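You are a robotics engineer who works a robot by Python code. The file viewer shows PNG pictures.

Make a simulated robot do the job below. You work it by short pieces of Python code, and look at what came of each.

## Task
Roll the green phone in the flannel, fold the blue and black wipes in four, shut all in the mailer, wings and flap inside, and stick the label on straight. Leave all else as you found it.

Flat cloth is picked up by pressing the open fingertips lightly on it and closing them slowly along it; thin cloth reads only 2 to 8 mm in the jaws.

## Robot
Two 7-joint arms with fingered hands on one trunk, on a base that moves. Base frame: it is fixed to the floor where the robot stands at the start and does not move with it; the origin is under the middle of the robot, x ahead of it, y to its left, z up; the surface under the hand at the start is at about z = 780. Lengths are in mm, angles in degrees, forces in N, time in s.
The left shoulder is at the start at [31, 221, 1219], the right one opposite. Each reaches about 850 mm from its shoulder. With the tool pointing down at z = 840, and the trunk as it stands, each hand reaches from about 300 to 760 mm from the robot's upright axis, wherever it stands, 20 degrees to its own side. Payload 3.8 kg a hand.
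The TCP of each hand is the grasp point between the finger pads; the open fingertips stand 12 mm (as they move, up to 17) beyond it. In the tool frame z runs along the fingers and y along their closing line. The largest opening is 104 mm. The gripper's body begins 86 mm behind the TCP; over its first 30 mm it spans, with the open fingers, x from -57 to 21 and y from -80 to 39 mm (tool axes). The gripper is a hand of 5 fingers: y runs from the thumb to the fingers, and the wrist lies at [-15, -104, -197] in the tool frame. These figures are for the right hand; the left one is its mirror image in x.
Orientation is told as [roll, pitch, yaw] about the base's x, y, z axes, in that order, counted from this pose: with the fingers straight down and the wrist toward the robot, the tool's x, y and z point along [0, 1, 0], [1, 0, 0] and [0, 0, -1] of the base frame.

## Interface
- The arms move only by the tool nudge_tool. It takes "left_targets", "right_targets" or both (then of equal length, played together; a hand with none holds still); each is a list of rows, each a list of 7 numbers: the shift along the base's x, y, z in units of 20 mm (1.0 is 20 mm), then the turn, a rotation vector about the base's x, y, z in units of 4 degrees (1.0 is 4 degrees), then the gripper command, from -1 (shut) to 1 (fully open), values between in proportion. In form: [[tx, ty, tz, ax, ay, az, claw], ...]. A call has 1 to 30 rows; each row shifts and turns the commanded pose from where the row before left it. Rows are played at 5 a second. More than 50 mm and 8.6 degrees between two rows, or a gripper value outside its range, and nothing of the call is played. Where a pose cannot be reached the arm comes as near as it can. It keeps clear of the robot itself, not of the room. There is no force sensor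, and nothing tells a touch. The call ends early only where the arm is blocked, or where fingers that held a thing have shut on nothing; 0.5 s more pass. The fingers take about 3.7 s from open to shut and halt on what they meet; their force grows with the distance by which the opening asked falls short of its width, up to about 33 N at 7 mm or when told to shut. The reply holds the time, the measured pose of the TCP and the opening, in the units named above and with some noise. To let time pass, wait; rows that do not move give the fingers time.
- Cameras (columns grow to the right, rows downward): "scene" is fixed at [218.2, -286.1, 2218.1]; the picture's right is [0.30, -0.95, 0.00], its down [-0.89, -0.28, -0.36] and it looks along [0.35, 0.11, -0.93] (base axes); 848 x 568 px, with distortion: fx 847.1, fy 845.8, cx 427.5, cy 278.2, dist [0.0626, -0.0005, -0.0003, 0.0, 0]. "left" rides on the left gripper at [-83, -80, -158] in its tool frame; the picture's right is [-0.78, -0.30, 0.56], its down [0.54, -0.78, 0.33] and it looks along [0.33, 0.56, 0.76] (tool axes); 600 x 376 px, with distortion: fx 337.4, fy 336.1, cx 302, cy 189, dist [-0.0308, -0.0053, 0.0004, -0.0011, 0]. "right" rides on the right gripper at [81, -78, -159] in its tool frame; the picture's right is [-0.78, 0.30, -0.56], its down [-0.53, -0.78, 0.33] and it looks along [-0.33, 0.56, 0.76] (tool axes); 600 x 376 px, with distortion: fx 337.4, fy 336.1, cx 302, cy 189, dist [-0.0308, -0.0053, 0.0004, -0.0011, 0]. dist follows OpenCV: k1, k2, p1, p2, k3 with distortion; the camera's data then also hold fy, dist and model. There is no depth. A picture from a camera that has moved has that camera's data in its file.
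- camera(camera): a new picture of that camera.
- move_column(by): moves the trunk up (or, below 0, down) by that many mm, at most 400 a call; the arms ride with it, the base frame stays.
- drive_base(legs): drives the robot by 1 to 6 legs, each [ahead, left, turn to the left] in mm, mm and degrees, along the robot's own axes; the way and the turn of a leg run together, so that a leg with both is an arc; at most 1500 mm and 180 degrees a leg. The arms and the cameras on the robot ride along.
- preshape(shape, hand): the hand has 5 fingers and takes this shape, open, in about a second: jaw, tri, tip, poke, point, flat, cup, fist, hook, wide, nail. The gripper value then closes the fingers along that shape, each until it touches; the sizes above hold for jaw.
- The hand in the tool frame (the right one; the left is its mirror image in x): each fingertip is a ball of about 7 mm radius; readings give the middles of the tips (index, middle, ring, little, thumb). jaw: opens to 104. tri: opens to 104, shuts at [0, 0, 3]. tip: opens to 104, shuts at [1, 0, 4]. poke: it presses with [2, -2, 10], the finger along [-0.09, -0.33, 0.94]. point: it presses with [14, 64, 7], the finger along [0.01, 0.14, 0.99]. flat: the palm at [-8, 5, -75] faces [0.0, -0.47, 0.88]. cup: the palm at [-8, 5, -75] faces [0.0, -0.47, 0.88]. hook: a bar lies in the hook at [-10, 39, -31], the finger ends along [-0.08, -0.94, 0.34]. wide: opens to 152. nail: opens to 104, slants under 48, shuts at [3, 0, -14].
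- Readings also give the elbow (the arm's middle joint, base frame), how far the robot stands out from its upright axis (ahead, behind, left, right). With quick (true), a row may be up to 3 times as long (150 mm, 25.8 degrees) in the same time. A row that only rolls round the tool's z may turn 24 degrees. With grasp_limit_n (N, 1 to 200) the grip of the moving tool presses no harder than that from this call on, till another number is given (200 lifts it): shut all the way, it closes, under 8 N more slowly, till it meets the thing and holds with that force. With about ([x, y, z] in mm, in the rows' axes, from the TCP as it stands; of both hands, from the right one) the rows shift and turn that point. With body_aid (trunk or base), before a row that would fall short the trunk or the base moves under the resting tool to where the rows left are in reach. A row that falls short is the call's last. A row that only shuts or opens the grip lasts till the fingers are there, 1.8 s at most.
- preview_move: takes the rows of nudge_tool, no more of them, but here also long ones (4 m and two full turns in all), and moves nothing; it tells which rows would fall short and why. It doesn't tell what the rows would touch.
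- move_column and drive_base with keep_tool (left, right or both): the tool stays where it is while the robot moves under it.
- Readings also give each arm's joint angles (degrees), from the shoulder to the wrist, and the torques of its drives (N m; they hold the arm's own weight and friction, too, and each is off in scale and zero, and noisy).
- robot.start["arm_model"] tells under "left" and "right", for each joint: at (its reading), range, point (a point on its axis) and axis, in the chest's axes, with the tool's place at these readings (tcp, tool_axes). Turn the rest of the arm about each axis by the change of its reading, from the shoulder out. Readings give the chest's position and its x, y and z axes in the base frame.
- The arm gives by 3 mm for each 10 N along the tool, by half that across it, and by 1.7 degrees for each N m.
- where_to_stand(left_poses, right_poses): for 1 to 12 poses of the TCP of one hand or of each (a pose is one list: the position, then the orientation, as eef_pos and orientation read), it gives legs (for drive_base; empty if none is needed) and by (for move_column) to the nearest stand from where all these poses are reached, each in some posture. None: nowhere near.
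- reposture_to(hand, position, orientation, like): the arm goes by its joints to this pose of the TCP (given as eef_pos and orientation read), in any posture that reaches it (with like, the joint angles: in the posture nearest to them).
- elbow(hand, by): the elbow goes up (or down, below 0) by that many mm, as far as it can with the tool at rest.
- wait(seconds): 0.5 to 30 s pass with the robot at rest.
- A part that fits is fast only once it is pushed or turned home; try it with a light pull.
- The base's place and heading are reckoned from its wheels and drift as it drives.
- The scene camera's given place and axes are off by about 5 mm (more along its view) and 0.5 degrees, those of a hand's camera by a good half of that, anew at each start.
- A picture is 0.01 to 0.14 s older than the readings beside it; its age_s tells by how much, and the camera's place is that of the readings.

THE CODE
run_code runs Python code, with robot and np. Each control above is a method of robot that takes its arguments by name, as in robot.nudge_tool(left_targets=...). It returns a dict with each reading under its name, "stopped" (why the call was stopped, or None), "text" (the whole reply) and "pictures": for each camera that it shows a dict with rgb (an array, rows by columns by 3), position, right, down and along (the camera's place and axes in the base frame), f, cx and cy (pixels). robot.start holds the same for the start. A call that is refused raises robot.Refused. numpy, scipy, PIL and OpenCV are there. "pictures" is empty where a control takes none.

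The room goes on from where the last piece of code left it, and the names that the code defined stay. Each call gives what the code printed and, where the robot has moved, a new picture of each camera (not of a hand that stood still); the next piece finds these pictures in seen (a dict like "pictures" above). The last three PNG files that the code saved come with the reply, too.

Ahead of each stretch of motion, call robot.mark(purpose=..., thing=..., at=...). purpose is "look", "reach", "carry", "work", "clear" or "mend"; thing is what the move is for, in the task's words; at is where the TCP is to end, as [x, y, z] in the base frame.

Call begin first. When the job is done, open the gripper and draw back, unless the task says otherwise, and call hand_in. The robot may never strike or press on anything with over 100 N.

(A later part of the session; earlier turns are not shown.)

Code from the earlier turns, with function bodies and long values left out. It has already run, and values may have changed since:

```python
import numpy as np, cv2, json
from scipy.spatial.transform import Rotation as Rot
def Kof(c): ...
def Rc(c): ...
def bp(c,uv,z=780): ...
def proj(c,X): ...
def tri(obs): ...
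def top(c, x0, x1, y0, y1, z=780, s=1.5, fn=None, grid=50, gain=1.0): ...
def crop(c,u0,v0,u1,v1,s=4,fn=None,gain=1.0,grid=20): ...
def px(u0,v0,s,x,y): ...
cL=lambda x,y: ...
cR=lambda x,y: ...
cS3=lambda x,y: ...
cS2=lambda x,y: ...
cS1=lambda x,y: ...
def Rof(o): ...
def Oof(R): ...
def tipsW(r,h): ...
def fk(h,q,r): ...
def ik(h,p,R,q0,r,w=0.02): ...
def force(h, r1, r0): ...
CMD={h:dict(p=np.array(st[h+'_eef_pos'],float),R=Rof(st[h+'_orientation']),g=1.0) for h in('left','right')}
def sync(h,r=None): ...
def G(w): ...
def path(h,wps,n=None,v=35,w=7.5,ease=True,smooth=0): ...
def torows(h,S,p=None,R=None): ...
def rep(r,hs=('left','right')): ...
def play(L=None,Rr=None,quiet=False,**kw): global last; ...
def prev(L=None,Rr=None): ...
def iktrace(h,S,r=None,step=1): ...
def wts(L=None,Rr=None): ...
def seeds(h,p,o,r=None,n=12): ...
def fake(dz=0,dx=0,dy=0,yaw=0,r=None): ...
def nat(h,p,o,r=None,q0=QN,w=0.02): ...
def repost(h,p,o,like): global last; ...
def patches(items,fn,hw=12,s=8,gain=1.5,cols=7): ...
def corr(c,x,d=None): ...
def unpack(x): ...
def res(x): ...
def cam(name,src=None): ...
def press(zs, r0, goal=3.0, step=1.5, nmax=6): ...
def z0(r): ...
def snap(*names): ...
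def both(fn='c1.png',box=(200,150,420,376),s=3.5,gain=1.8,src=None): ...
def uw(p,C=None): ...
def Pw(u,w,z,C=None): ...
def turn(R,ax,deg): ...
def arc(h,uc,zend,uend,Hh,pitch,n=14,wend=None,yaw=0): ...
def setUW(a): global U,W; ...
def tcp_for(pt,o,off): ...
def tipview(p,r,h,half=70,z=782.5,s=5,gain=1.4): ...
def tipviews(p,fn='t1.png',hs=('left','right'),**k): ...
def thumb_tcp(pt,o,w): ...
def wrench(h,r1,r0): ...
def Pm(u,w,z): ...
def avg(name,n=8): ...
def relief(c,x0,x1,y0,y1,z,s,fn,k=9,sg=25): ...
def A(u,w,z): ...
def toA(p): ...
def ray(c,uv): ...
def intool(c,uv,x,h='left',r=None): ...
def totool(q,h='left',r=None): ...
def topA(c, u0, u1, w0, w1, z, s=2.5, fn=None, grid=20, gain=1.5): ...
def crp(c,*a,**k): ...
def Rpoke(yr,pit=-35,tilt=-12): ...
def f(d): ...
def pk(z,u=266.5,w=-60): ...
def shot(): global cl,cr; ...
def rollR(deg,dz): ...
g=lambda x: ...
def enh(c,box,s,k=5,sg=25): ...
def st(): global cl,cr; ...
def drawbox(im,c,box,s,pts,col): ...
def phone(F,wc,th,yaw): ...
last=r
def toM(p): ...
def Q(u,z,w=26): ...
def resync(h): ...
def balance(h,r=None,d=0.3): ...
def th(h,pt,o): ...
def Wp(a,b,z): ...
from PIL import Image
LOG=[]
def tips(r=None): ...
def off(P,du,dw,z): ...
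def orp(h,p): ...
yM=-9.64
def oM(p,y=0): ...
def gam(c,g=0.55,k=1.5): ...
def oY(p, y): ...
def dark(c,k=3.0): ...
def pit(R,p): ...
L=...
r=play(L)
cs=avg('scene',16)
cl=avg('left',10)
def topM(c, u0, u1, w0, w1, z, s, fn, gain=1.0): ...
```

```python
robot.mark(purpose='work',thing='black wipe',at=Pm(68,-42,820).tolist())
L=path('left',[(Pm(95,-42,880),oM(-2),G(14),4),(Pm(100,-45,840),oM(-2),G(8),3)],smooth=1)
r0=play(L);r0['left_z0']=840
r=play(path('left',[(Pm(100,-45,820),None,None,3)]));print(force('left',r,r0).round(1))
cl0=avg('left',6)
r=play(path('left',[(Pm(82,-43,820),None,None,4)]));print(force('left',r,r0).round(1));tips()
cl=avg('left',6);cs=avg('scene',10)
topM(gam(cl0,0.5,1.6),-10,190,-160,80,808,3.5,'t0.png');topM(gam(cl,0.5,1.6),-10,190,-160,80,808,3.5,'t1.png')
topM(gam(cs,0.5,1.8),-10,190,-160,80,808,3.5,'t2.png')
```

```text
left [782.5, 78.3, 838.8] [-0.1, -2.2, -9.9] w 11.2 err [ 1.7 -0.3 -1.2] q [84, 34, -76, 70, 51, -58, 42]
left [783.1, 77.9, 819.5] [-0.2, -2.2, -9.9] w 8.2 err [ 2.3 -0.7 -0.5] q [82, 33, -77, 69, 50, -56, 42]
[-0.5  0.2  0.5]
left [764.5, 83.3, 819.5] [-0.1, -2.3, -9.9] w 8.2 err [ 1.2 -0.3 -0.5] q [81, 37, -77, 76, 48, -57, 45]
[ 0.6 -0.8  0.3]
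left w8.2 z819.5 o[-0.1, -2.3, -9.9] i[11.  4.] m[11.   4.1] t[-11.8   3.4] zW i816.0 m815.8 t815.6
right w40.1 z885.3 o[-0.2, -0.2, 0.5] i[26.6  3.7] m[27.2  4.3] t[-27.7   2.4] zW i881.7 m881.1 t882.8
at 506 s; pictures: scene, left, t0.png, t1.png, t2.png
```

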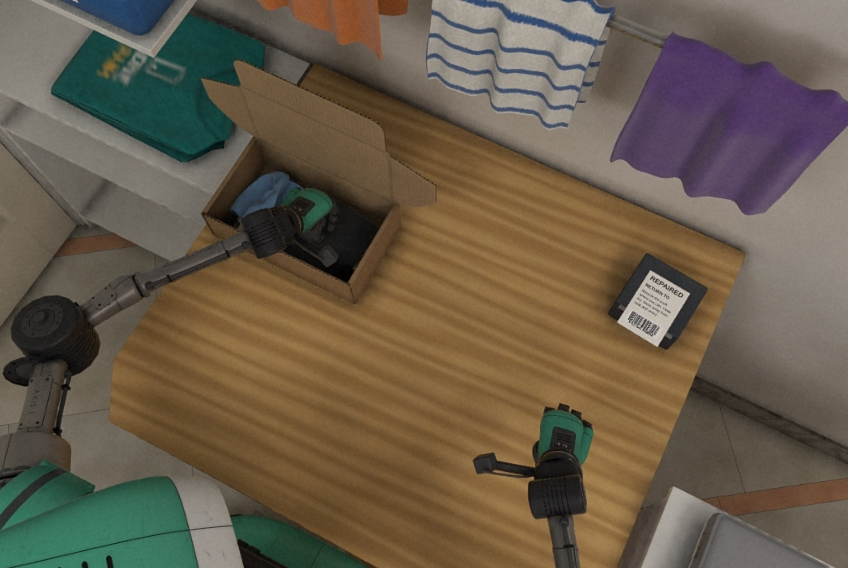

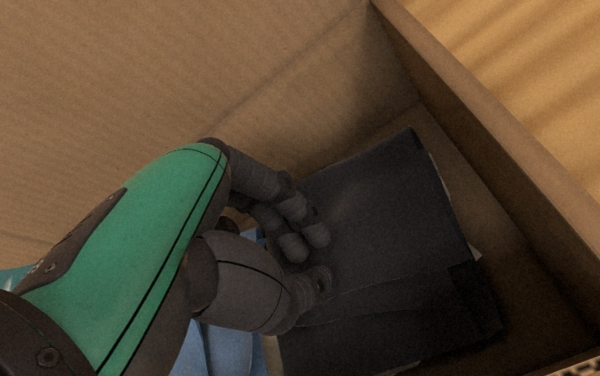

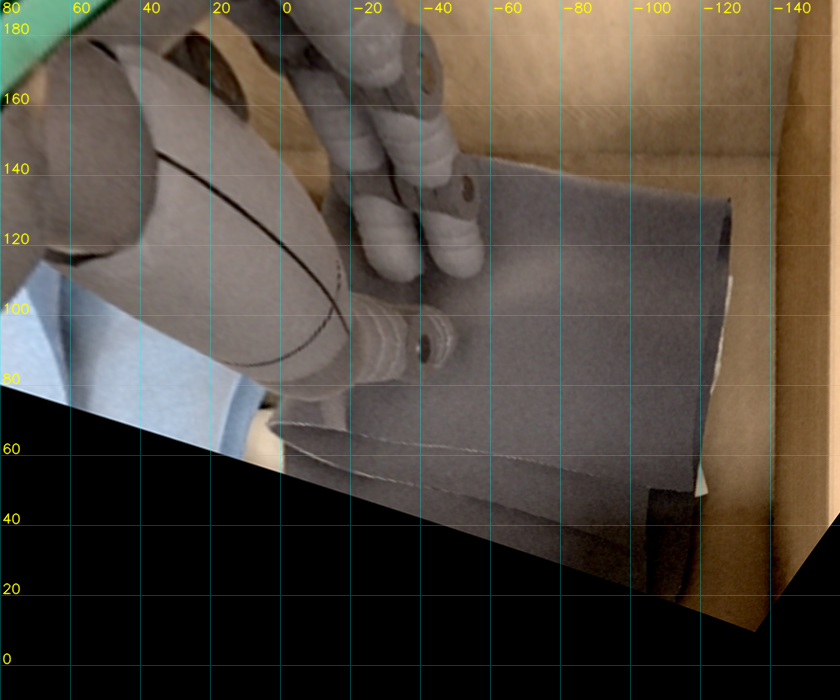

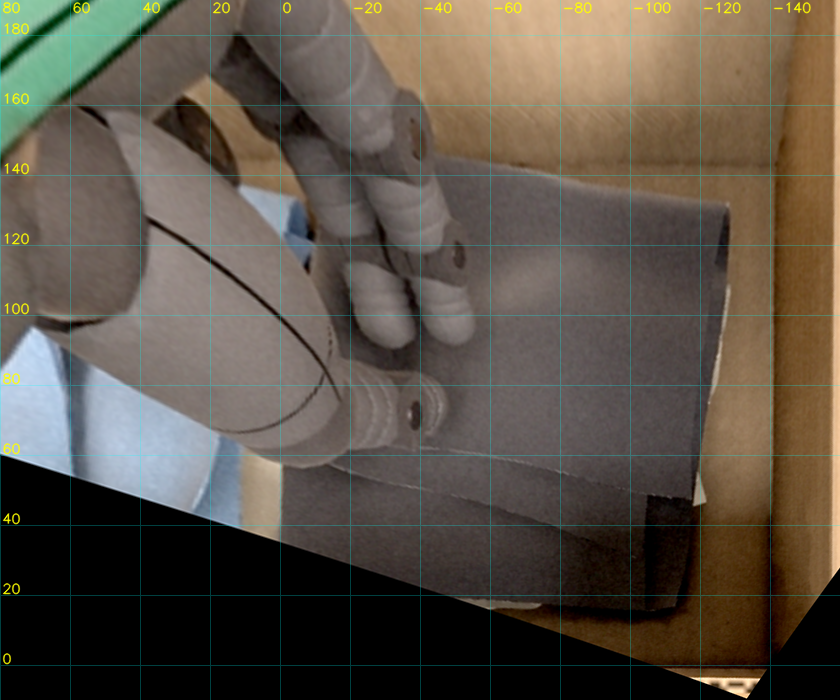

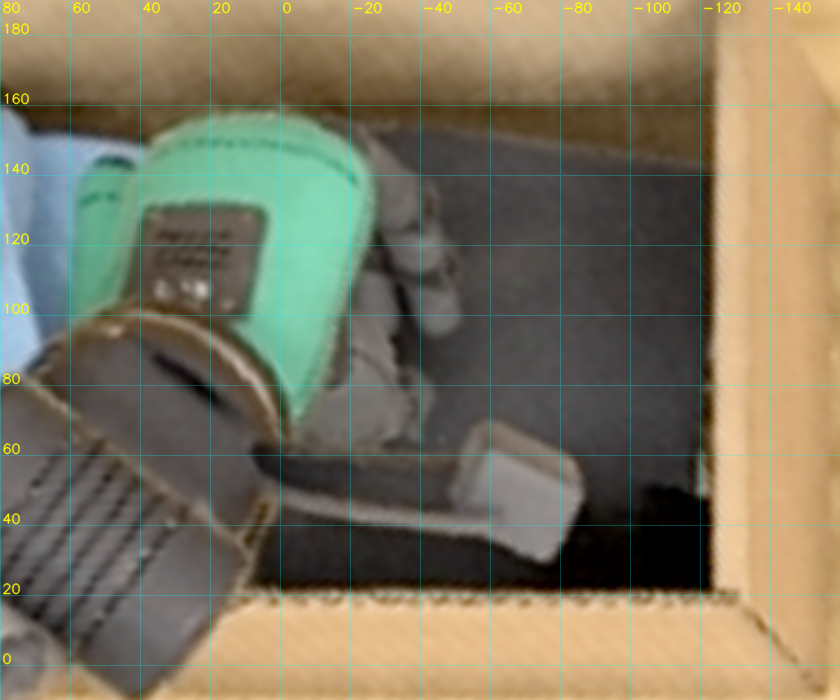

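```python
r0=play(path('left',[(Pm(92,-42,826),oM(0),None,1),(Pm(105,-42,822),None,None,2)]),quiet=True);r0['left_z0']=822
r=press({'left':814},r0,goal=1.6,step=2.5,nmax=5);tips()
z=CMD['left']['p'][2]
cl0=avg('left',6)
r=play(path('left',[(Pm(89,-41,z),oM(2),None,4)]));print(force('left',r,r0).round(1));tips()
cl=avg('left',6);cs=avg('scene',10)
topM(gam(cl0,0.5,1.6),-10,190,-160,80,808,3.5,'t0.png');topM(gam(cl,0.5,1.6),-10,190,-160,80,808,3.5,'t1.png')
topM(gam(cs,0.5,1.8),-10,190,-160,80,808,3.5,'t2.png')
```

```text
left 814 e -0.3 F [-2.9  1.5  1.7]
left w8.2 z813.3 o[0.0, -0.2, -9.9] i[11.  4.] m[11.   4.1] t[-11.8   3.4] zW i809.3 m809.2 t809.9
right w40.1 z885.2 o[-0.2, -0.2, 0.5] i[26.6  3.7] m[27.2  4.3] t[-27.7   2.4] zW i881.6 m881.0 t882.7
left [771.4, 83.6, 813.5] [-0.1, 1.9, -9.8] w 8.2 err [ 0.8 -0.8 -0.5] q [82, 33, -75, 68, 53, -59, 39]
[-1.   1.  -0.6]
left w8.2 z813.5 o[-0.1, 1.9, -9.8] i[11.  4.] m[11.   4.1] t[-11.8   3.4] zW i809.2 m809.0 t810.5
right w40.1 z885.3 o[-0.2, -0.2, 0.5] i[26.6  3.7] m[27.2  4.3] t[-27.7   2.4] zW i881.7 m881.1 t882.8
at 509 s; pictures: scene, left, t0.png, t1.png, t2.png
```

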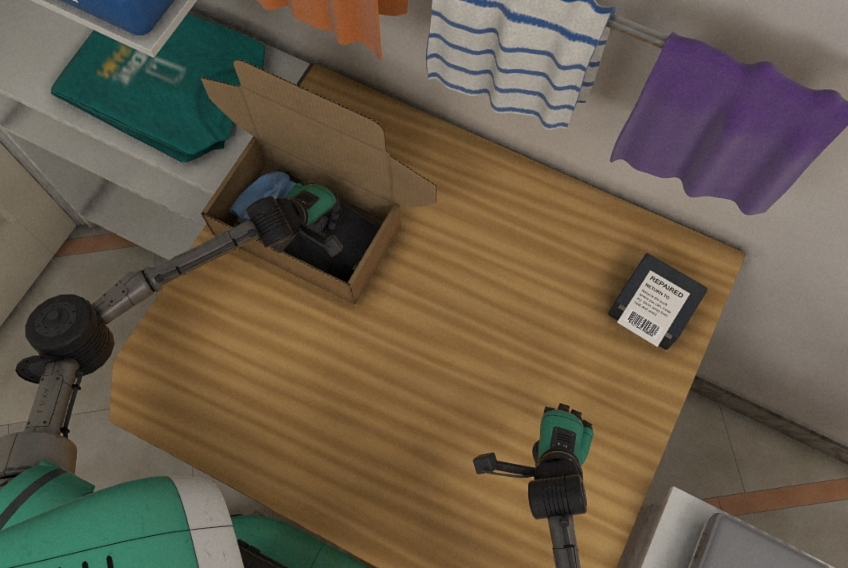

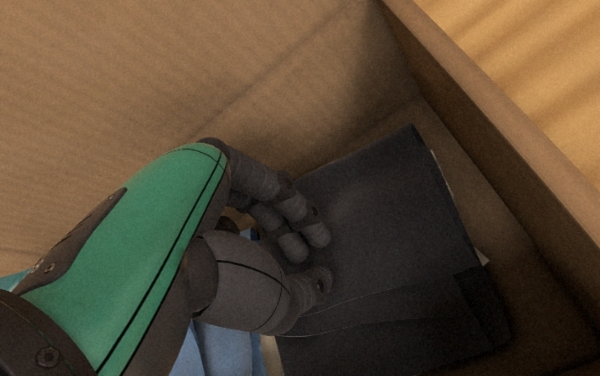

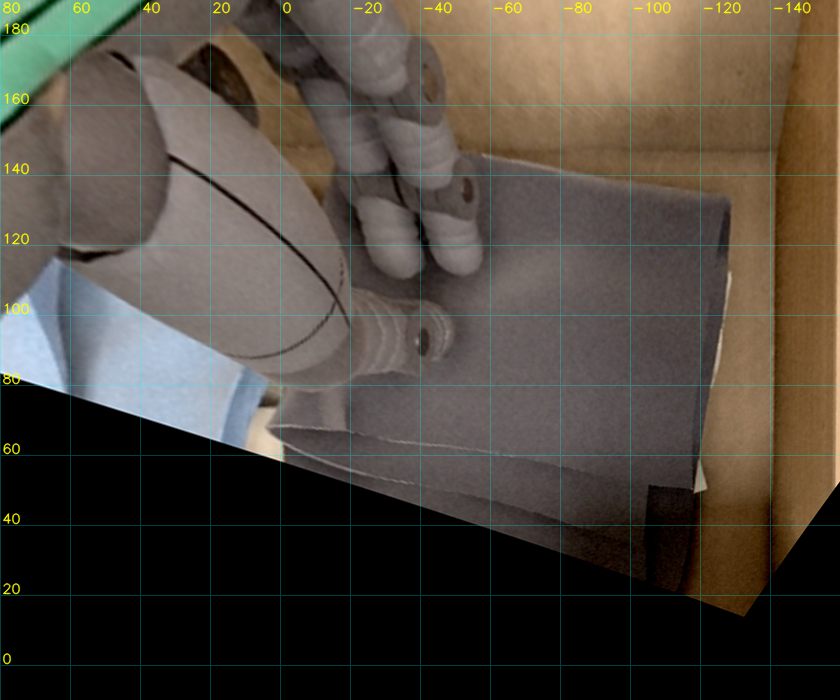

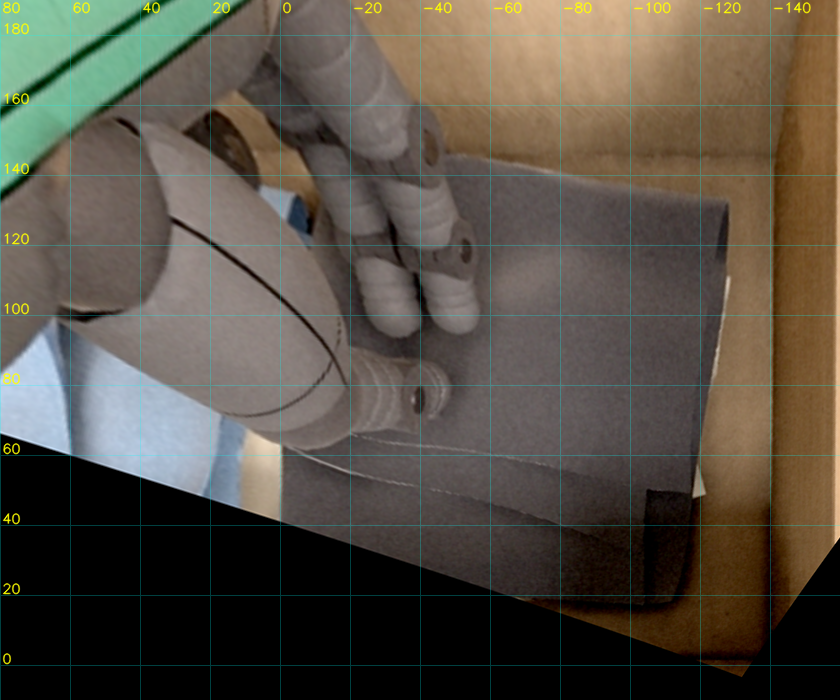

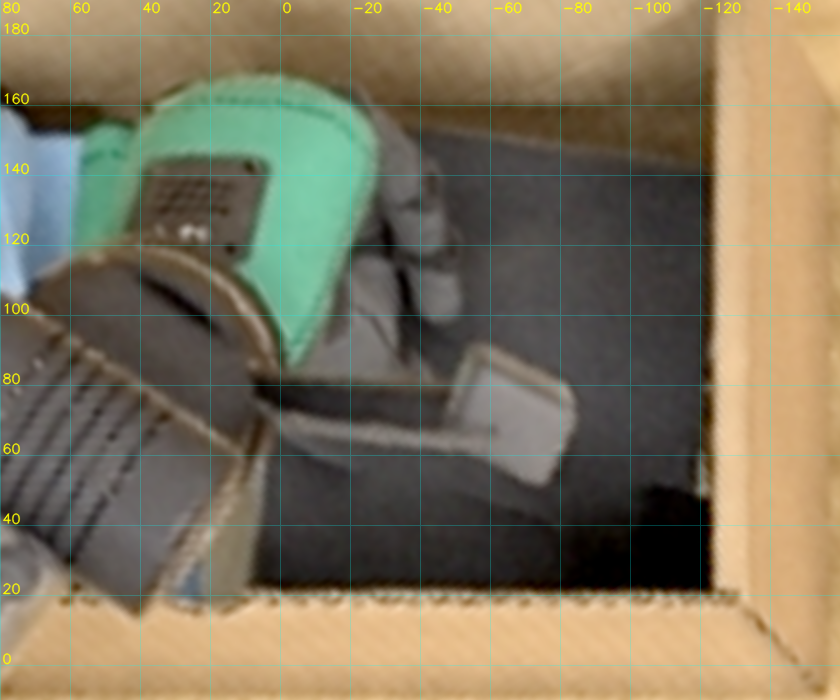

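```python
r0=play(path('left',[(Pm(92,-41,813),oM(7),None,1)]),quiet=True);r0['left_z0']=813
r=press({'left':809},r0,goal=3.5,step=2.0,nmax=6);tips()
z=CMD['left']['p'][2]
cl0=avg('left',6)
topM(gam(cl0,0.5,1.6),-10,190,-160,80,802,3.5,'t0.png')
```

```text
left 809 e 0.5 F [-0.6  0.1  1.4]
left 807.0 e 0.5 F [-2.7  1.4  2.7]
left 805.0 e 1.0 F [-2.5  1.2  2.7]
left 803.0 e 1.5 F [-1.4  0.8  4.5]
left w8.7 z803.4 o[-0.1, 6.7, -9.8] i[11.  4.] m[9.8 3.7] t[-11.8   3.4] zW i798.2 m798.6 t801.4
right w40.1 z885.4 o[-0.2, -0.2, 0.5] i[26.6  3.7] m[27.2  4.3] t[-27.7   2.4] zW i881.8 m881.2 t882.9
at 512 s; pictures: scene, left, t0.png
```

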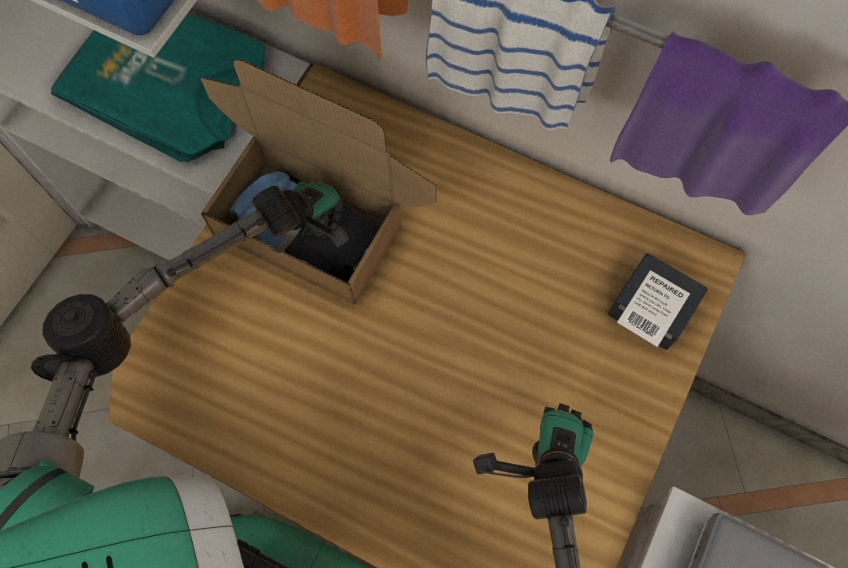

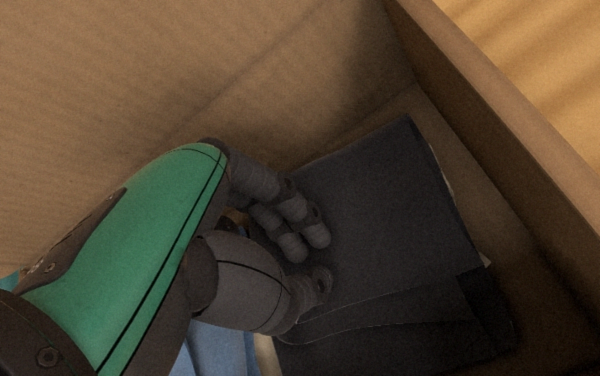

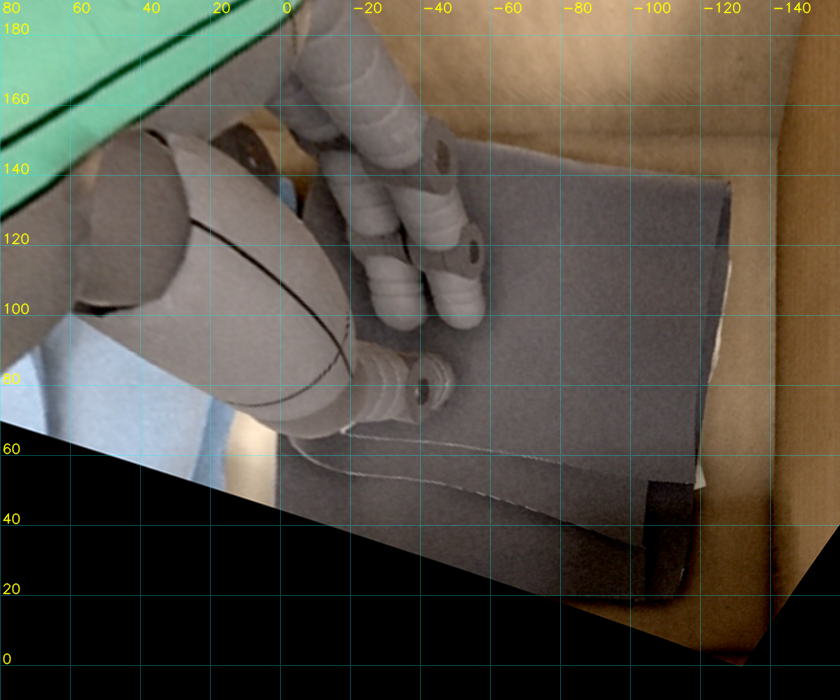

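```python
r=play(path('left',[(Pm(77,-40,803.2),oM(9),None,4)]));print(force('left',r,r0).round(1));tips()
cl=avg('left',6);cs=avg('scene',10)
topM(gam(cl,0.5,1.6),-10,190,-160,80,802,3.5,'t1.png')
topM(gam(cs,0.5,1.8),-10,190,-160,80,802,3.5,'t2.png')
```

```text
left [760.3, 85.8, 804.4] [-0.1, 8.8, -9.9] w 8.2 err [ 1.4 -1.6  1.2] q [84, 31, -77, 63, 60, -63, 34]
[ 0.5 -0.2  5.9]
left w8.2 z804.4 o[-0.1, 8.8, -9.9] i[11.  4.] m[10.7  3.6] t[-11.8   3.4] zW i798.8 m799.2 t802.8
right w40.1 z885.4 o[-0.2, -0.2, 0.5] i[26.6  3.7] m[27.2  4.3] t[-27.7   2.4] zW i881.8 m881.2 t882.9
at 514 s; pictures: scene, left, t1.png, t2.png
```

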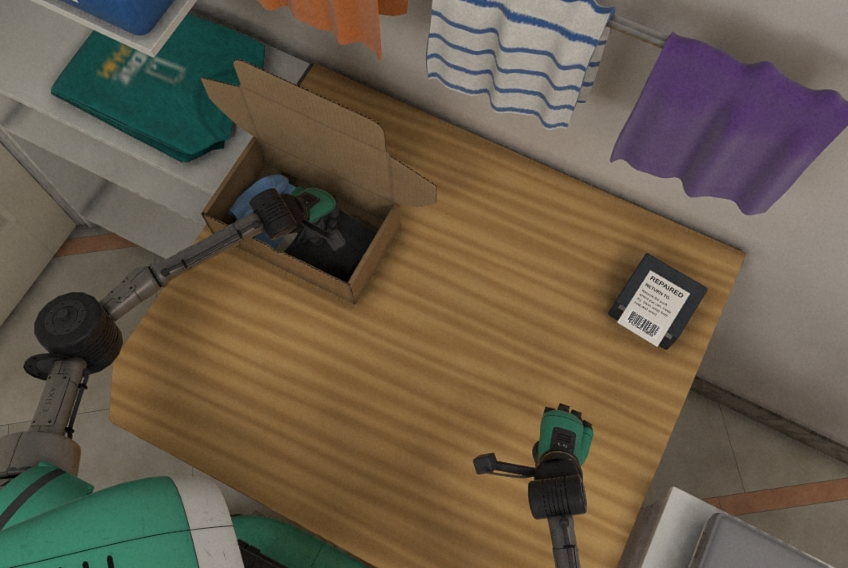

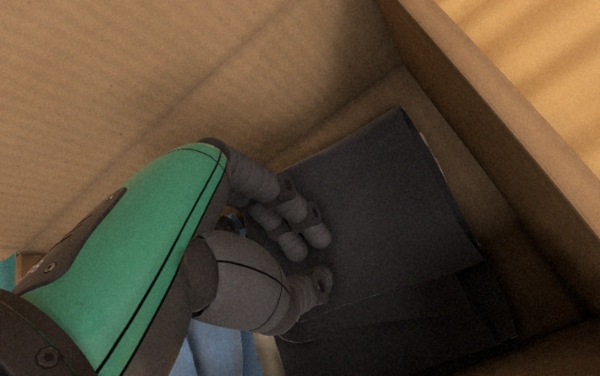

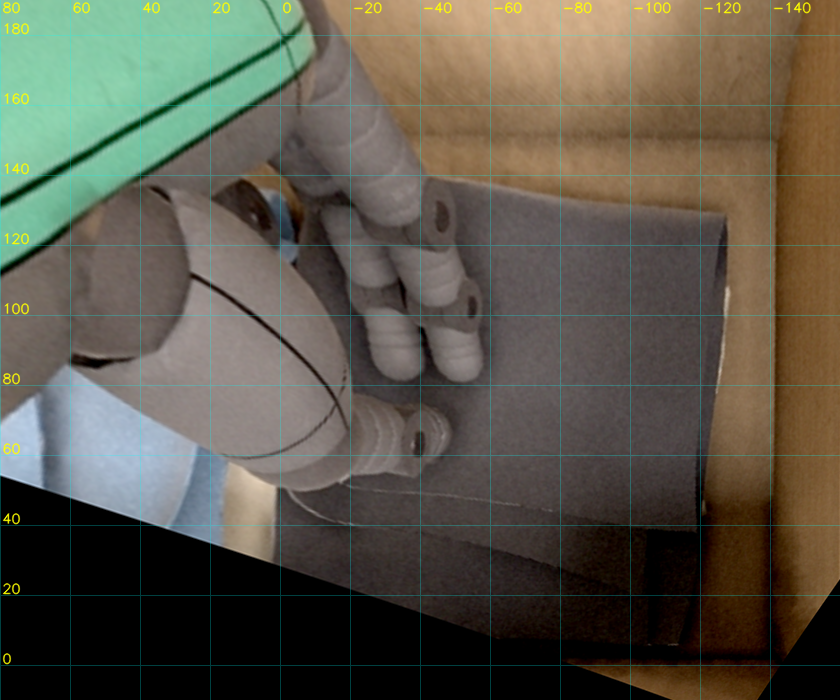

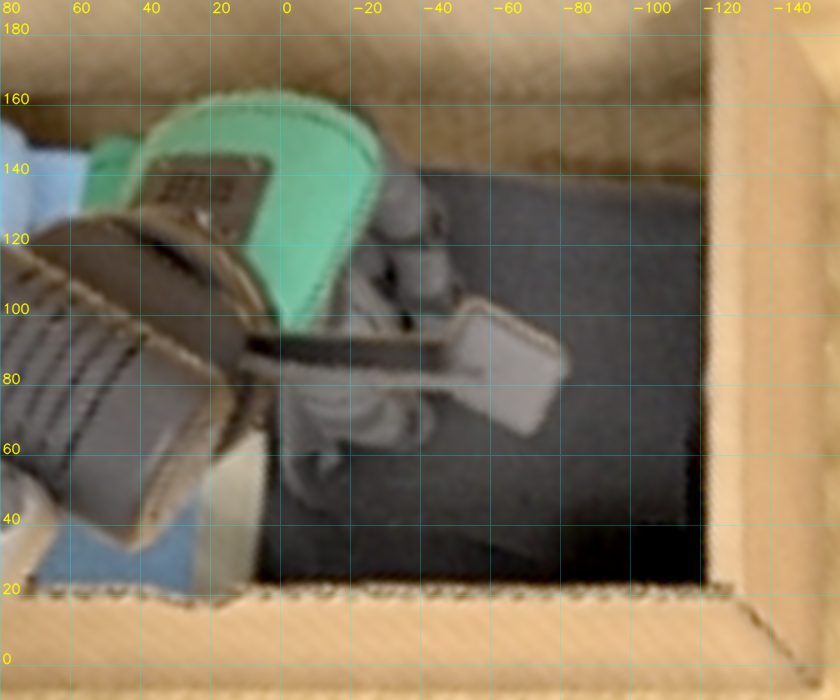

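```python
robot.mark(purpose='mend',thing='black wipe',at=Pm(94,-41,803.5).tolist())
r=play(path('left',[(Pm(94,-41,803.6),oM(6),None,4)]),quiet=True)
robot.mark(purpose='clear',thing='black wipe',at=Pm(50,40,950).tolist())
r=play(path('left',[(Pm(93,-41,830),oM(3),None,2),(Pm(85,-35,890),oM(0),G(20),3),(Pm(50,40,950),oM(-2),G(36),4)],smooth=1))
cs=avg('scene',16);cl=avg('left',10)
topM(gam(cl,0.5,1.6),-10,190,-160,160,802,3.3,'t1.png')
topM(gam(cs,0.5,1.8),-10,190,-160,160,802,3.3,'t2.png')
```

```text
left [746.7, 169.5, 949.6] [-0.2, -2.3, -9.8] w 34.7 err [ 1.  -1.3 -0.4] q [90, 52, -70, 88, 61, -68, 35]
at 517 s; pictures: scene, left, t1.png, t2.png
```

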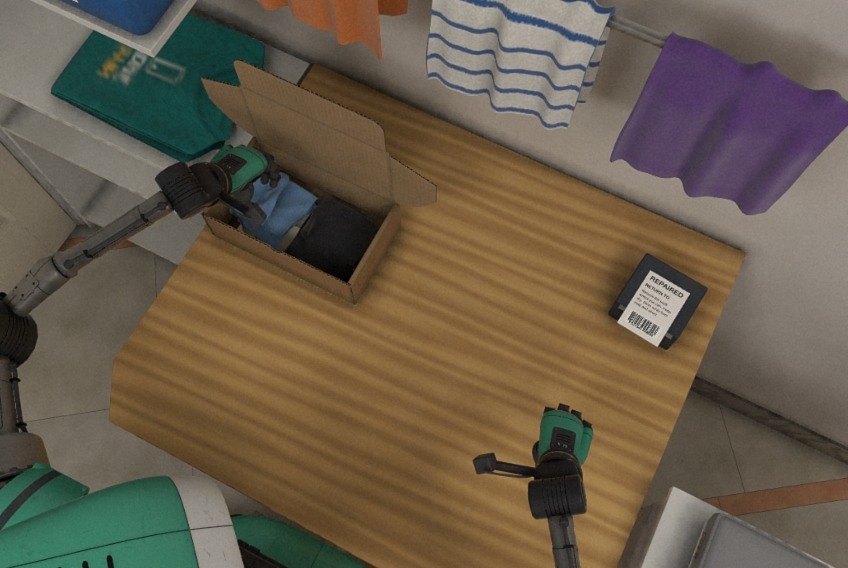

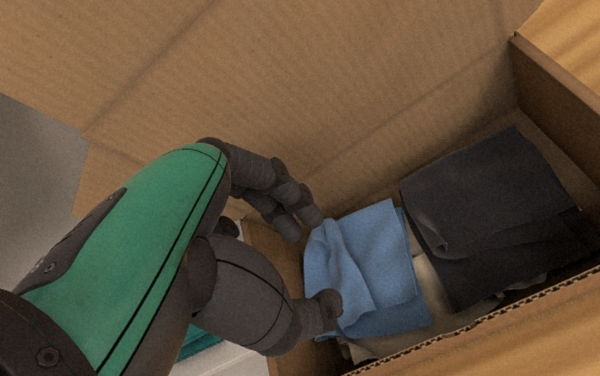

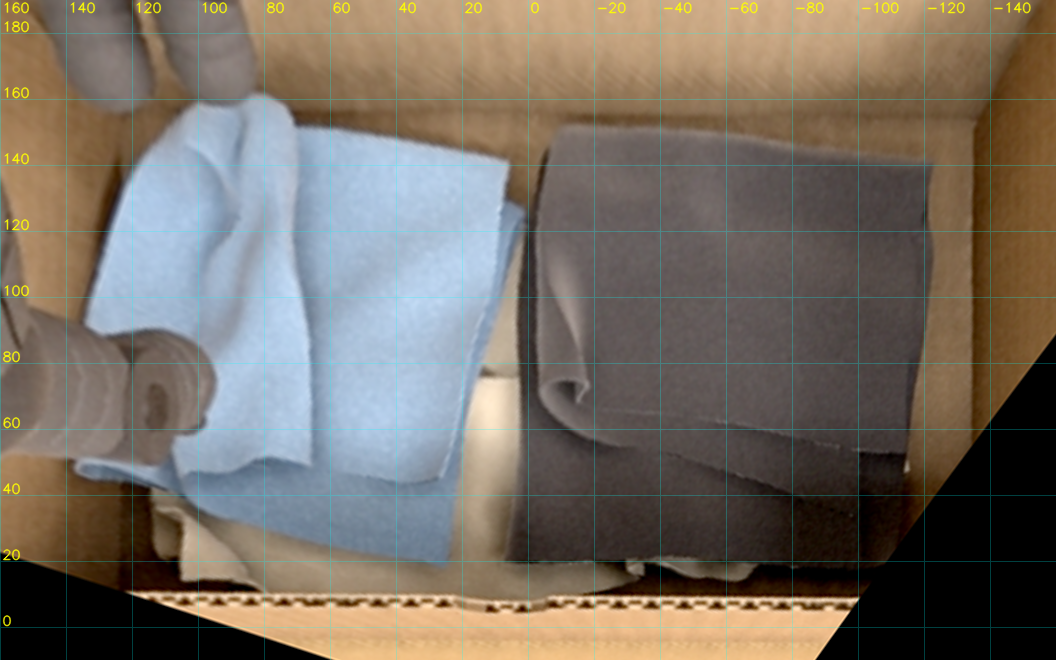

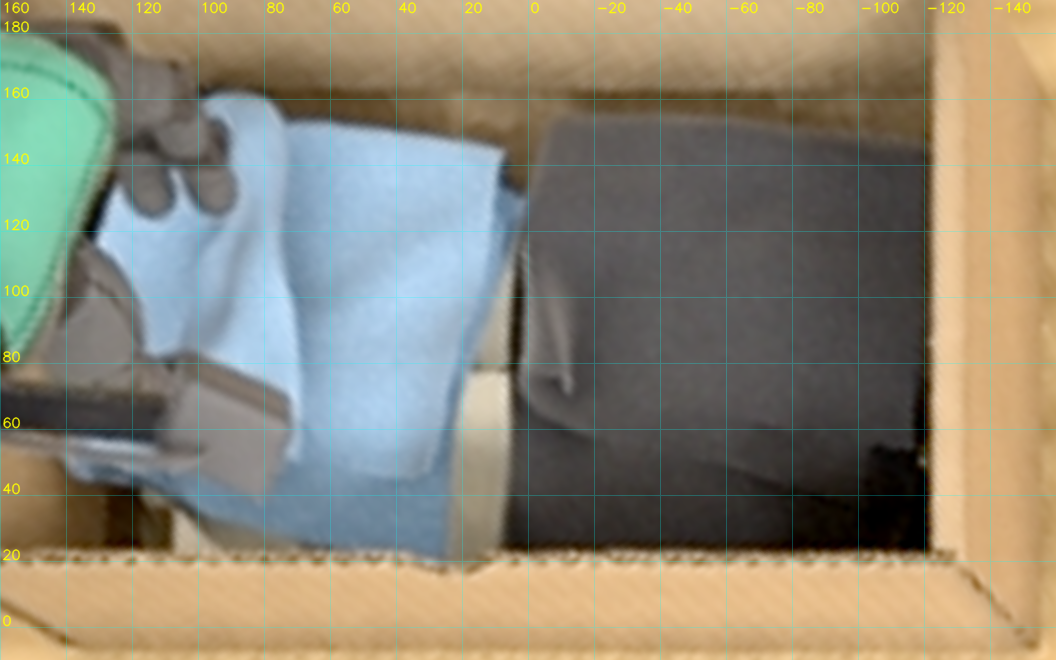

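```python
cs=avg('scene',20)
crp(cs,180,40,460,320,3.7,'s.png',1.6)
Image.fromarray(np.clip(cl['rgb']*1.4,0,255).astype(np.uint8)).resize((1200,752)).save('a.png')
```

```text
at 517 s; pictures: s.png, a.png
```

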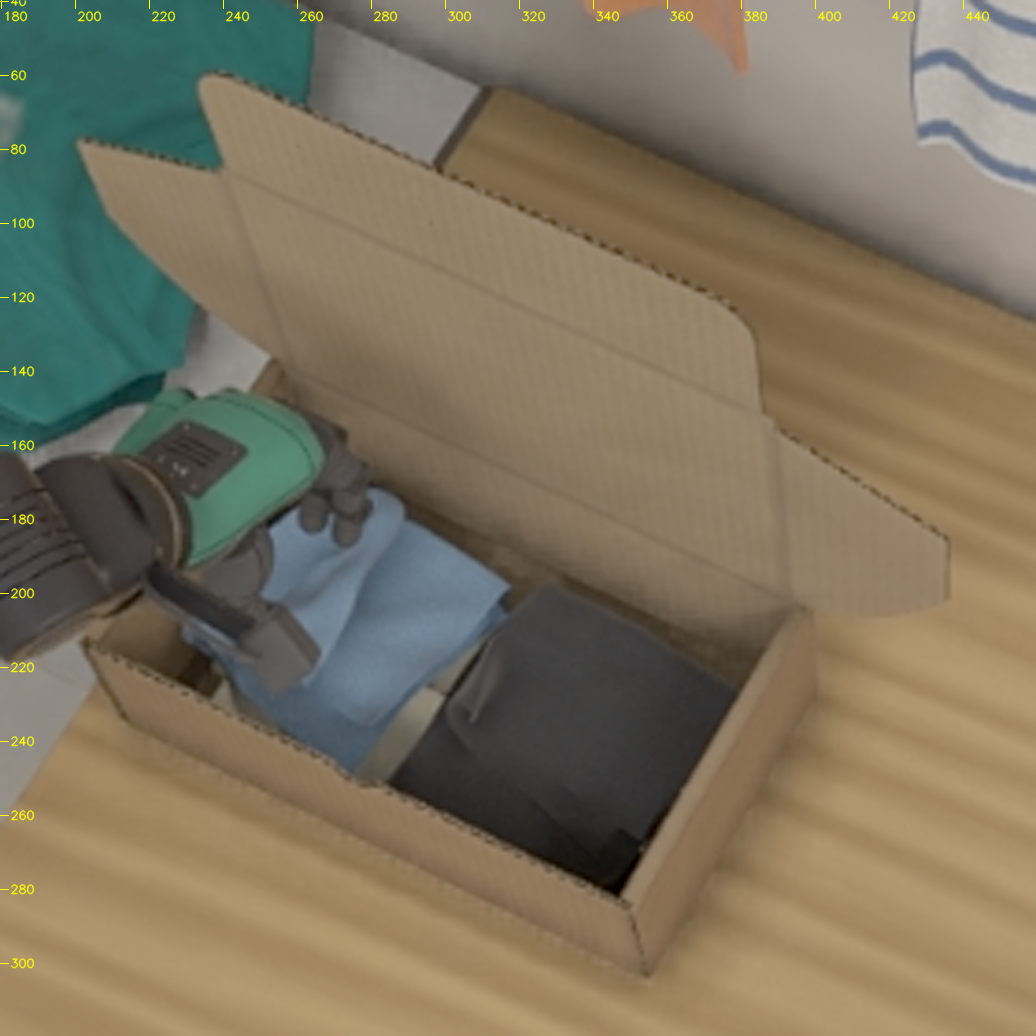

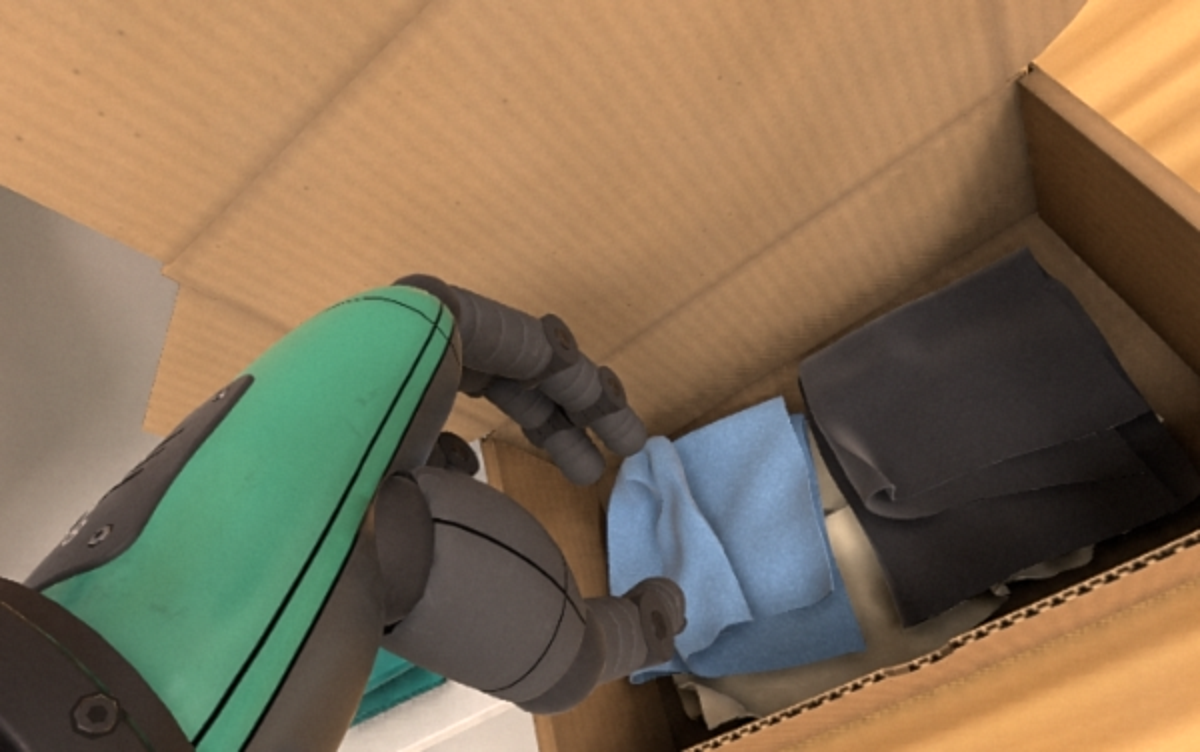

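```python
def onU(c,uv,u):
    d=ray(c,uv)[0];o=np.array(c['position']);o0=Pm(0,0,0);e=Pm(1,0,0)-o0
    t=(u-(o-o0)@e)/(d@e);return toM(o+t*d)
for n,a,b in[('lid top-left crease',(239,85),(81.5,134.5)),('left wing tip',(200.5,78),(72,214)),('hinge R',(394,204),(510,38)),('hinge L',(254,137),(241,219))]:
    X,e=tri([(cs,a),(cl,b)]);print(n,toM(X),e)
for u in(173,180):
  print('u',u)
  for n,a in[('crease TR',(386.5,152)),('wing R root top',(390,156)),('wing R tip top',(436,186)),('wing R tip low',(436,202)),('wing R arc',(415,206.5)),('wing R root low',(398,204)),('flap TR',(378,124)),('flap TL',(238,59)),('flap top mid',(310,92)),('crease TL',(239,85)),('wing L tip',(200.5,78)),('wing L tip low',(209,98)),('wing L arc',(230,119)),('wing L root low',(252,136))]:
    print(n,onU(cs,a,u))
```

```text
lid top-left crease [ 174.7  134.7 1038.5] [2.4, 2.4]
left wing tip [ 175.1  220.  1000.6] [1.7, 1.7]
hinge R [ 166.5 -144.   873.8] [1.5, 1.5]
hinge L [174.  145.5 868.5] [1.4, 1.4]
u 173
crease TR [ 173.  -134.2 1040.6]
wing R root top [ 173.  -140.  1032.7]
wing R tip top [ 173.  -221.9 1002.4]
wing R tip low [ 173.  -222.4  945.5]
wing R arc [ 173.  -182.3  891. ]
wing R root low [ 173.  -148.2  869.2]
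flap TR [ 173.  -123.7 1115.5]
flap TL [ 173.   118.1 1120.3]
flap top mid [ 173.    -7.7 1119.3]
crease TL [ 173.   136.3 1039.3]
wing L tip [ 173.   220.1 1002.1]
wing L tip low [173.  220.6 942.4]
wing L arc [173.  189.7 897.6]
wing L root low [173.  150.5 869.5]
u 180
crease TR [ 180.  -129.7 1026.1]
wing R root top [ 180.  -135.6 1018.1]
wing R tip top [ 180.  -218.5  987.4]
wing R tip low [ 180.  -219.1  929.8]
wing R arc [ 180.  -178.4  874.7]
wing R root low [ 180.  -143.9  852.6]
flap TR [ 180.  -119.1 1101.9]
flap TL [ 180.   125.8 1106.8]
flap top mid [ 180.    -1.7 1105.8]
crease TL [ 180.   144.1 1024.8]
wing L tip [180.  229.  987.1]
wing L tip low [180.  229.5 926.6]
wing L arc [180.  198.2 881.3]
wing L root low [180.  158.5 852.9]
at 517 s; pictures: none, as the robot has not moved
```

```python
RM=Rot.from_euler('z',yM,degrees=True).as_matrix()
def Mo(roll,pitch,yaw): return RM@Rof([roll,pitch,yaw])
def pose(p,R): return [float(a) for a in np.r_[p,Oof(R)]]
PLs=[pose(Pm(72,-12,818),Mo(0,0,-90)),pose(Pm(225,185,975),Mo(-30,0,-20)),pose(Pm(150,130,975),Mo(-30,0,-20))]
PRs=[pose(Pm(225,-185,975),Mo(30,0,20)),pose(Pm(150,-130,975),Mo(30,0,20)),pose(Pm(173,-50,1100),Mo(0,-10,0)),pose(Pm(115,-50,1030),Mo(0,-90,0))]
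print(wts(PLs,PRs))
r=robot.where_to_stand(left_poses=PLs,right_poses=PRs);print(r['text'])
print(toA([55.3,11.6,0]))
cs=avg('scene',8);crp(cs,0,380,560,568,1.9,'s.png',1.8)
```

```text
code214:5: UserWarning: Gimbal lock detected. Setting third angle to zero since it is not possible to uniquely determine all angles.
  PRs=[pose(Pm(225,-185,975),Mo(30,0,20)),pose(Pm(150,-130,975),Mo(30,0,20)),pose(Pm(173,-50,1100),Mo(0,-10,0)),pose(Pm(115,-50,1030),Mo(0,-90,0))]
(None, None)
legs: None
by: None
[52.6 20.8  0. ]
at 517 s; pictures: scene, s.png
```

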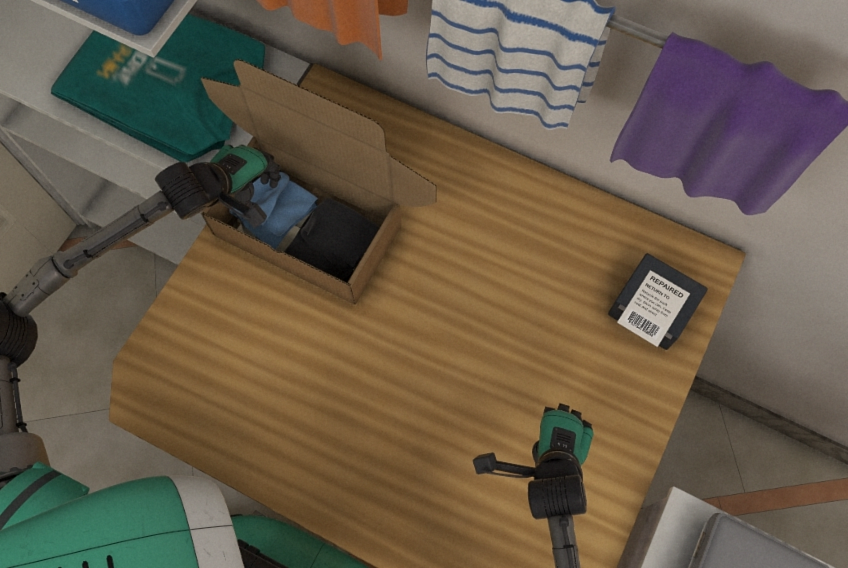

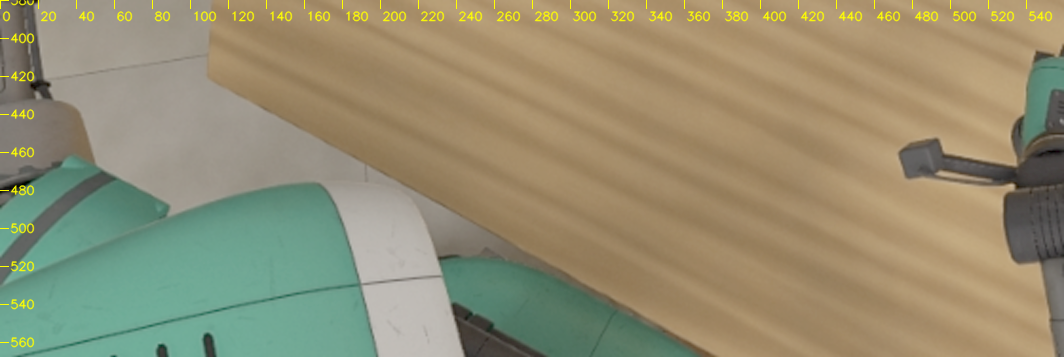

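```python
import warnings;warnings.filterwarnings('ignore')
def show(res):
    legs,by=res
    if legs is None: print(None);return
    x,y,hd=last['robot x, y, heading']
    for a,l,t in legs:
        m=np.radians(hd+t/2);x+=a*np.cos(m)-l*np.sin(m);y+=a*np.sin(m)+l*np.cos(m);hd+=t
    print(legs,by,'-> A',toA([x,y,0])[:2],'heading',round(hd,1))
wl=[pose(Pm(185,205,970),Mo(-30,0,-15)),pose(Pm(140,140,970),Mo(-30,0,-15))]
wr=[pose(Pm(185,-205,970),Mo(30,0,15)),pose(Pm(140,-140,970),Mo(30,0,15))]
show(wts([pose(Pm(72,-12,818),Mo(0,0,-90))],None))
show(wts(None,[pose(Pm(72,-12,818),Mo(0,0,90))]))
show(wts(wl,None));show(wts(None,wr));show(wts(wl,wr))
show(wts([pose(Pm(173,50,1100),Mo(0,-10,0)),pose(Pm(115,50,1030),Mo(0,-85,0))],None))
show(wts(None,[pose(Pm(173,-50,1100),Mo(0,-10,0)),pose(Pm(115,-50,1030),Mo(0,-85,0))]))
show(wts(wl+[pose(Pm(72,-12,818),Mo(0,0,-90))],wr))
```

```text
[[150.0, 0.0, 0.0]] -100.0 -> A [202.5  22.6] heading -9.0
[[150.0, 75.0, 0.0]] -100.0 -> A [201.6  97.6] heading -9.0
[[150.0, 75.0, 0.0], [0.0, 0.0, -15.0]] -100.0 -> A [201.6  97.6] heading -24.0
[[150.0, 0.0, 0.0]] -100.0 -> A [202.5  22.6] heading -9.0
[[150.0, 75.0, 0.0]] -100.0 -> A [201.6  97.6] heading -9.0
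[[150.0, 0.0, 0.0]] -100.0 -> A [202.5  22.6] heading -9.0
[[75.0, 150.0, 0.0], [0.0, 0.0, 30.0]] -100.0 -> A [125.7 171.7] heading 21.0
[[150.0, 75.0, 0.0]] -100.0 -> A [201.6  97.6] heading -9.0
at 517 s; pictures: scene
```

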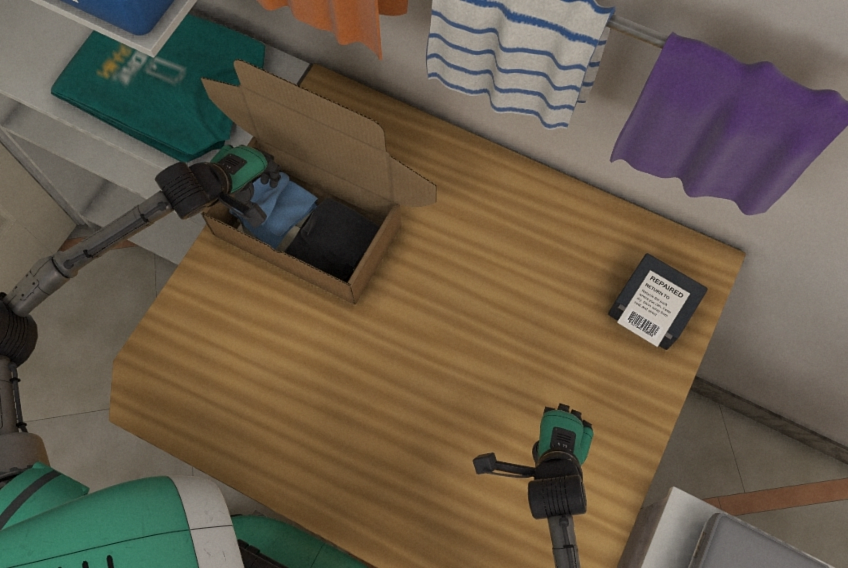

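```python
def fk_base(du,dw,yaw=0,dz=0):
    d=A(du,dw,0);return fake(dz,d[0],d[1],yaw)
def wrist(h,p,R): return p+R@np.array([15 if h=='left' else -15,-104,-197.])
def sh(h,r): return np.array(r['chest position'])+np.array(r['chest axes']).T@np.array([39.8,221 if h=='left' else -221,0])
T={'L fix':('left',Pm(72,-12,818),Mo(0,0,-90)),'R fix':('right',Pm(72,-12,818),Mo(0,0,90)),'R fix tilt':('right',Pm(72,-12,818),Mo(15,0,90)) ,
'L wing0':('left',Pm(225,190,975),Mo(-30,0,-15)),'R wing0':('right',Pm(225,-190,975),Mo(30,0,15)),
'L wing0b':('left',Pm(190,200,970),Mo(-20,-15,-10)),'R wing0b':('right',Pm(190,-200,970),Mo(20,-15,10)),
'L wing1':('left',Pm(150,135,975),Mo(-30,0,-15)),'R wing1':('right',Pm(150,-135,975),Mo(30,0,15)),
'L flap0':('left',Pm(173,30,1100),Mo(0,-15,0)),'L flap1':('left',Pm(115,30,1030),Mo(0,-90,0)),
'R flap0':('right',Pm(173,-60,1100),Mo(0,-15,0)),'R flap1':('right',Pm(115,-60,1030),Mo(0,-90,0))}
for du,dw in[(100,90),(125,90),(150,90),(125,140)]:
    r=fk_base(du,dw)
    print(du,dw,toA(sh('left',r)),{k:int(np.linalg.norm(wrist(h,p,R)-sh(h,r))) for k,(h,p,R) in T.items()})
```

```text
100 90 [ 211.5  333.4 1109.3] {'L fix': 540, 'R fix': 588, 'R fix tilt': 635, 'L wing0': 646, 'R wing0': 594, 'L wing0b': 552, 'R wing0b': 502, 'L wing1': 557, 'R wing1': 526, 'L flap0': 492, 'L flap1': 407, 'R flap0': 564, 'R flap1': 493}
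125 90 [ 236.5  333.4 1109.3] {'L fix': 515, 'R fix': 566, 'R fix tilt': 613, 'L wing0': 623, 'R wing0': 569, 'L wing0b': 529, 'R wing0b': 477, 'L wing1': 533, 'R wing1': 502, 'L flap0': 468, 'L flap1': 385, 'R flap0': 544, 'R flap1': 475}
150 90 [ 261.5  333.4 1109.3] {'L fix': 491, 'R fix': 544, 'R fix tilt': 591, 'L wing0': 600, 'R wing0': 544, 'L wing0b': 507, 'R wing0b': 452, 'L wing1': 510, 'R wing1': 477, 'L flap0': 445, 'L flap1': 364, 'R flap0': 524, 'R flap1': 458}
125 140 [ 236.5  383.4 1109.3] {'L fix': 516, 'R fix': 546, 'R fix tilt': 595, 'L wing0': 605, 'R wing0': 568, 'L wing0b': 510, 'R wing0b': 473, 'L wing1': 518, 'R wing1': 495, 'L flap0': 475, 'L flap1': 393, 'R flap0': 519, 'R flap1': 447}
at 517 s; pictures: none, as the robot has not moved
```

```python
for uv in[(110,420),(113,362),(205,228),(360,568)]: print('table',uv,toA(bp(cs,uv,781)))
for uv in[(240,515),(290,522),(255,511)]: print('base',uv,[toA(bp(cs,uv,z)).tolist() for z in(0,150,300)])
for uv in[(170,475),(215,485),(232,530)]: print('head/chest',uv,[toA(bp(cs,uv,z)).tolist() for z in(1200,1400,1550)])
# probe which stands the planner accepts
for a,b in[(173,50),(200,50),(230,50),(260,50),(290,50)]:
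    show(wts([pose(Pm(a,b,1000),Mo(0,0,-90))],None))
for b in(250,350,450,550):
    show(wts(None,[pose(Pm(120,b-250,1000),Mo(0,0,0))]))
c0=robot.start['pictures']['scene'];Image.fromarray(c0['rgb']).resize((1272,852)).save('s.png')
```

```text
table (110, 420) [285.8 370.  781. ]
table (113, 362) [371.5 424.2 781. ]
table (205, 228) [659.7 422.3 781. ]
table (360, 568) [ 269.5 -119.5  781. ]
base (240, 515) [[245.2, 276.7, 0.0], [246.6, 241.5, 150.0], [247.9, 206.2, 300.0]]
base (290, 522) [[287.2, 156.4, 0.0], [285.7, 129.4, 150.0], [284.2, 102.3, 300.0]]
base (255, 511) [[270.4, 248.3, 0.0], [270.0, 215.0, 150.0], [269.6, 181.7, 300.0]]
head/chest (170, 475) [[257.6, 91.4, 1200.0], [259.1, 25.4, 1400.0], [260.1, -24.1, 1550.0]]
head/chest (215, 485) [[271.4, 38.7, 1200.0], [270.2, -16.9, 1400.0], [269.2, -58.6, 1550.0]]
head/chest (232, 530) [[237.9, -5.7, 1200.0], [243.2, -52.6, 1400.0], [247.2, -87.7, 1550.0]]
[[150.0, 75.0, 0.0], [0.0, 0.0, -15.0]] -100.0 -> A [201.6  97.6] heading -24.0
[[150.0, 75.0, 0.0], [0.0, 0.0, -15.0]] -100.0 -> A [201.6  97.6] heading -24.0
[[225.0, 675.0, 0.0], [0.0, 0.0, -90.0]] 0.0 -> A [269.3 698.5] heading -99.0
[[225.0, 675.0, 0.0], [0.0, 0.0, -90.0]] 0.0 -> A [269.3 698.5] heading -99.0
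[[375.0, 750.0, 0.0], [0.0, 0.0, -90.0]] 0.0 -> A [418.4 775.3] heading -99.0
[[75.0, 75.0, 0.0], [0.0, 0.0, 30.0]] -100.0 -> A [126.6  96.7] heading 21.0
[[75.0, 150.0, 0.0], [0.0, 0.0, 30.0]] -100.0 -> A [125.7 171.7] heading 21.0
[[75.0, 600.0, 0.0]] 0.0 -> A [120.2 621.6] heading -9.0
[[75.0, 675.0, 0.0]] 0.0 -> A [119.3 696.6] heading -9.0
at 517 s; pictures: scene, s.png
```

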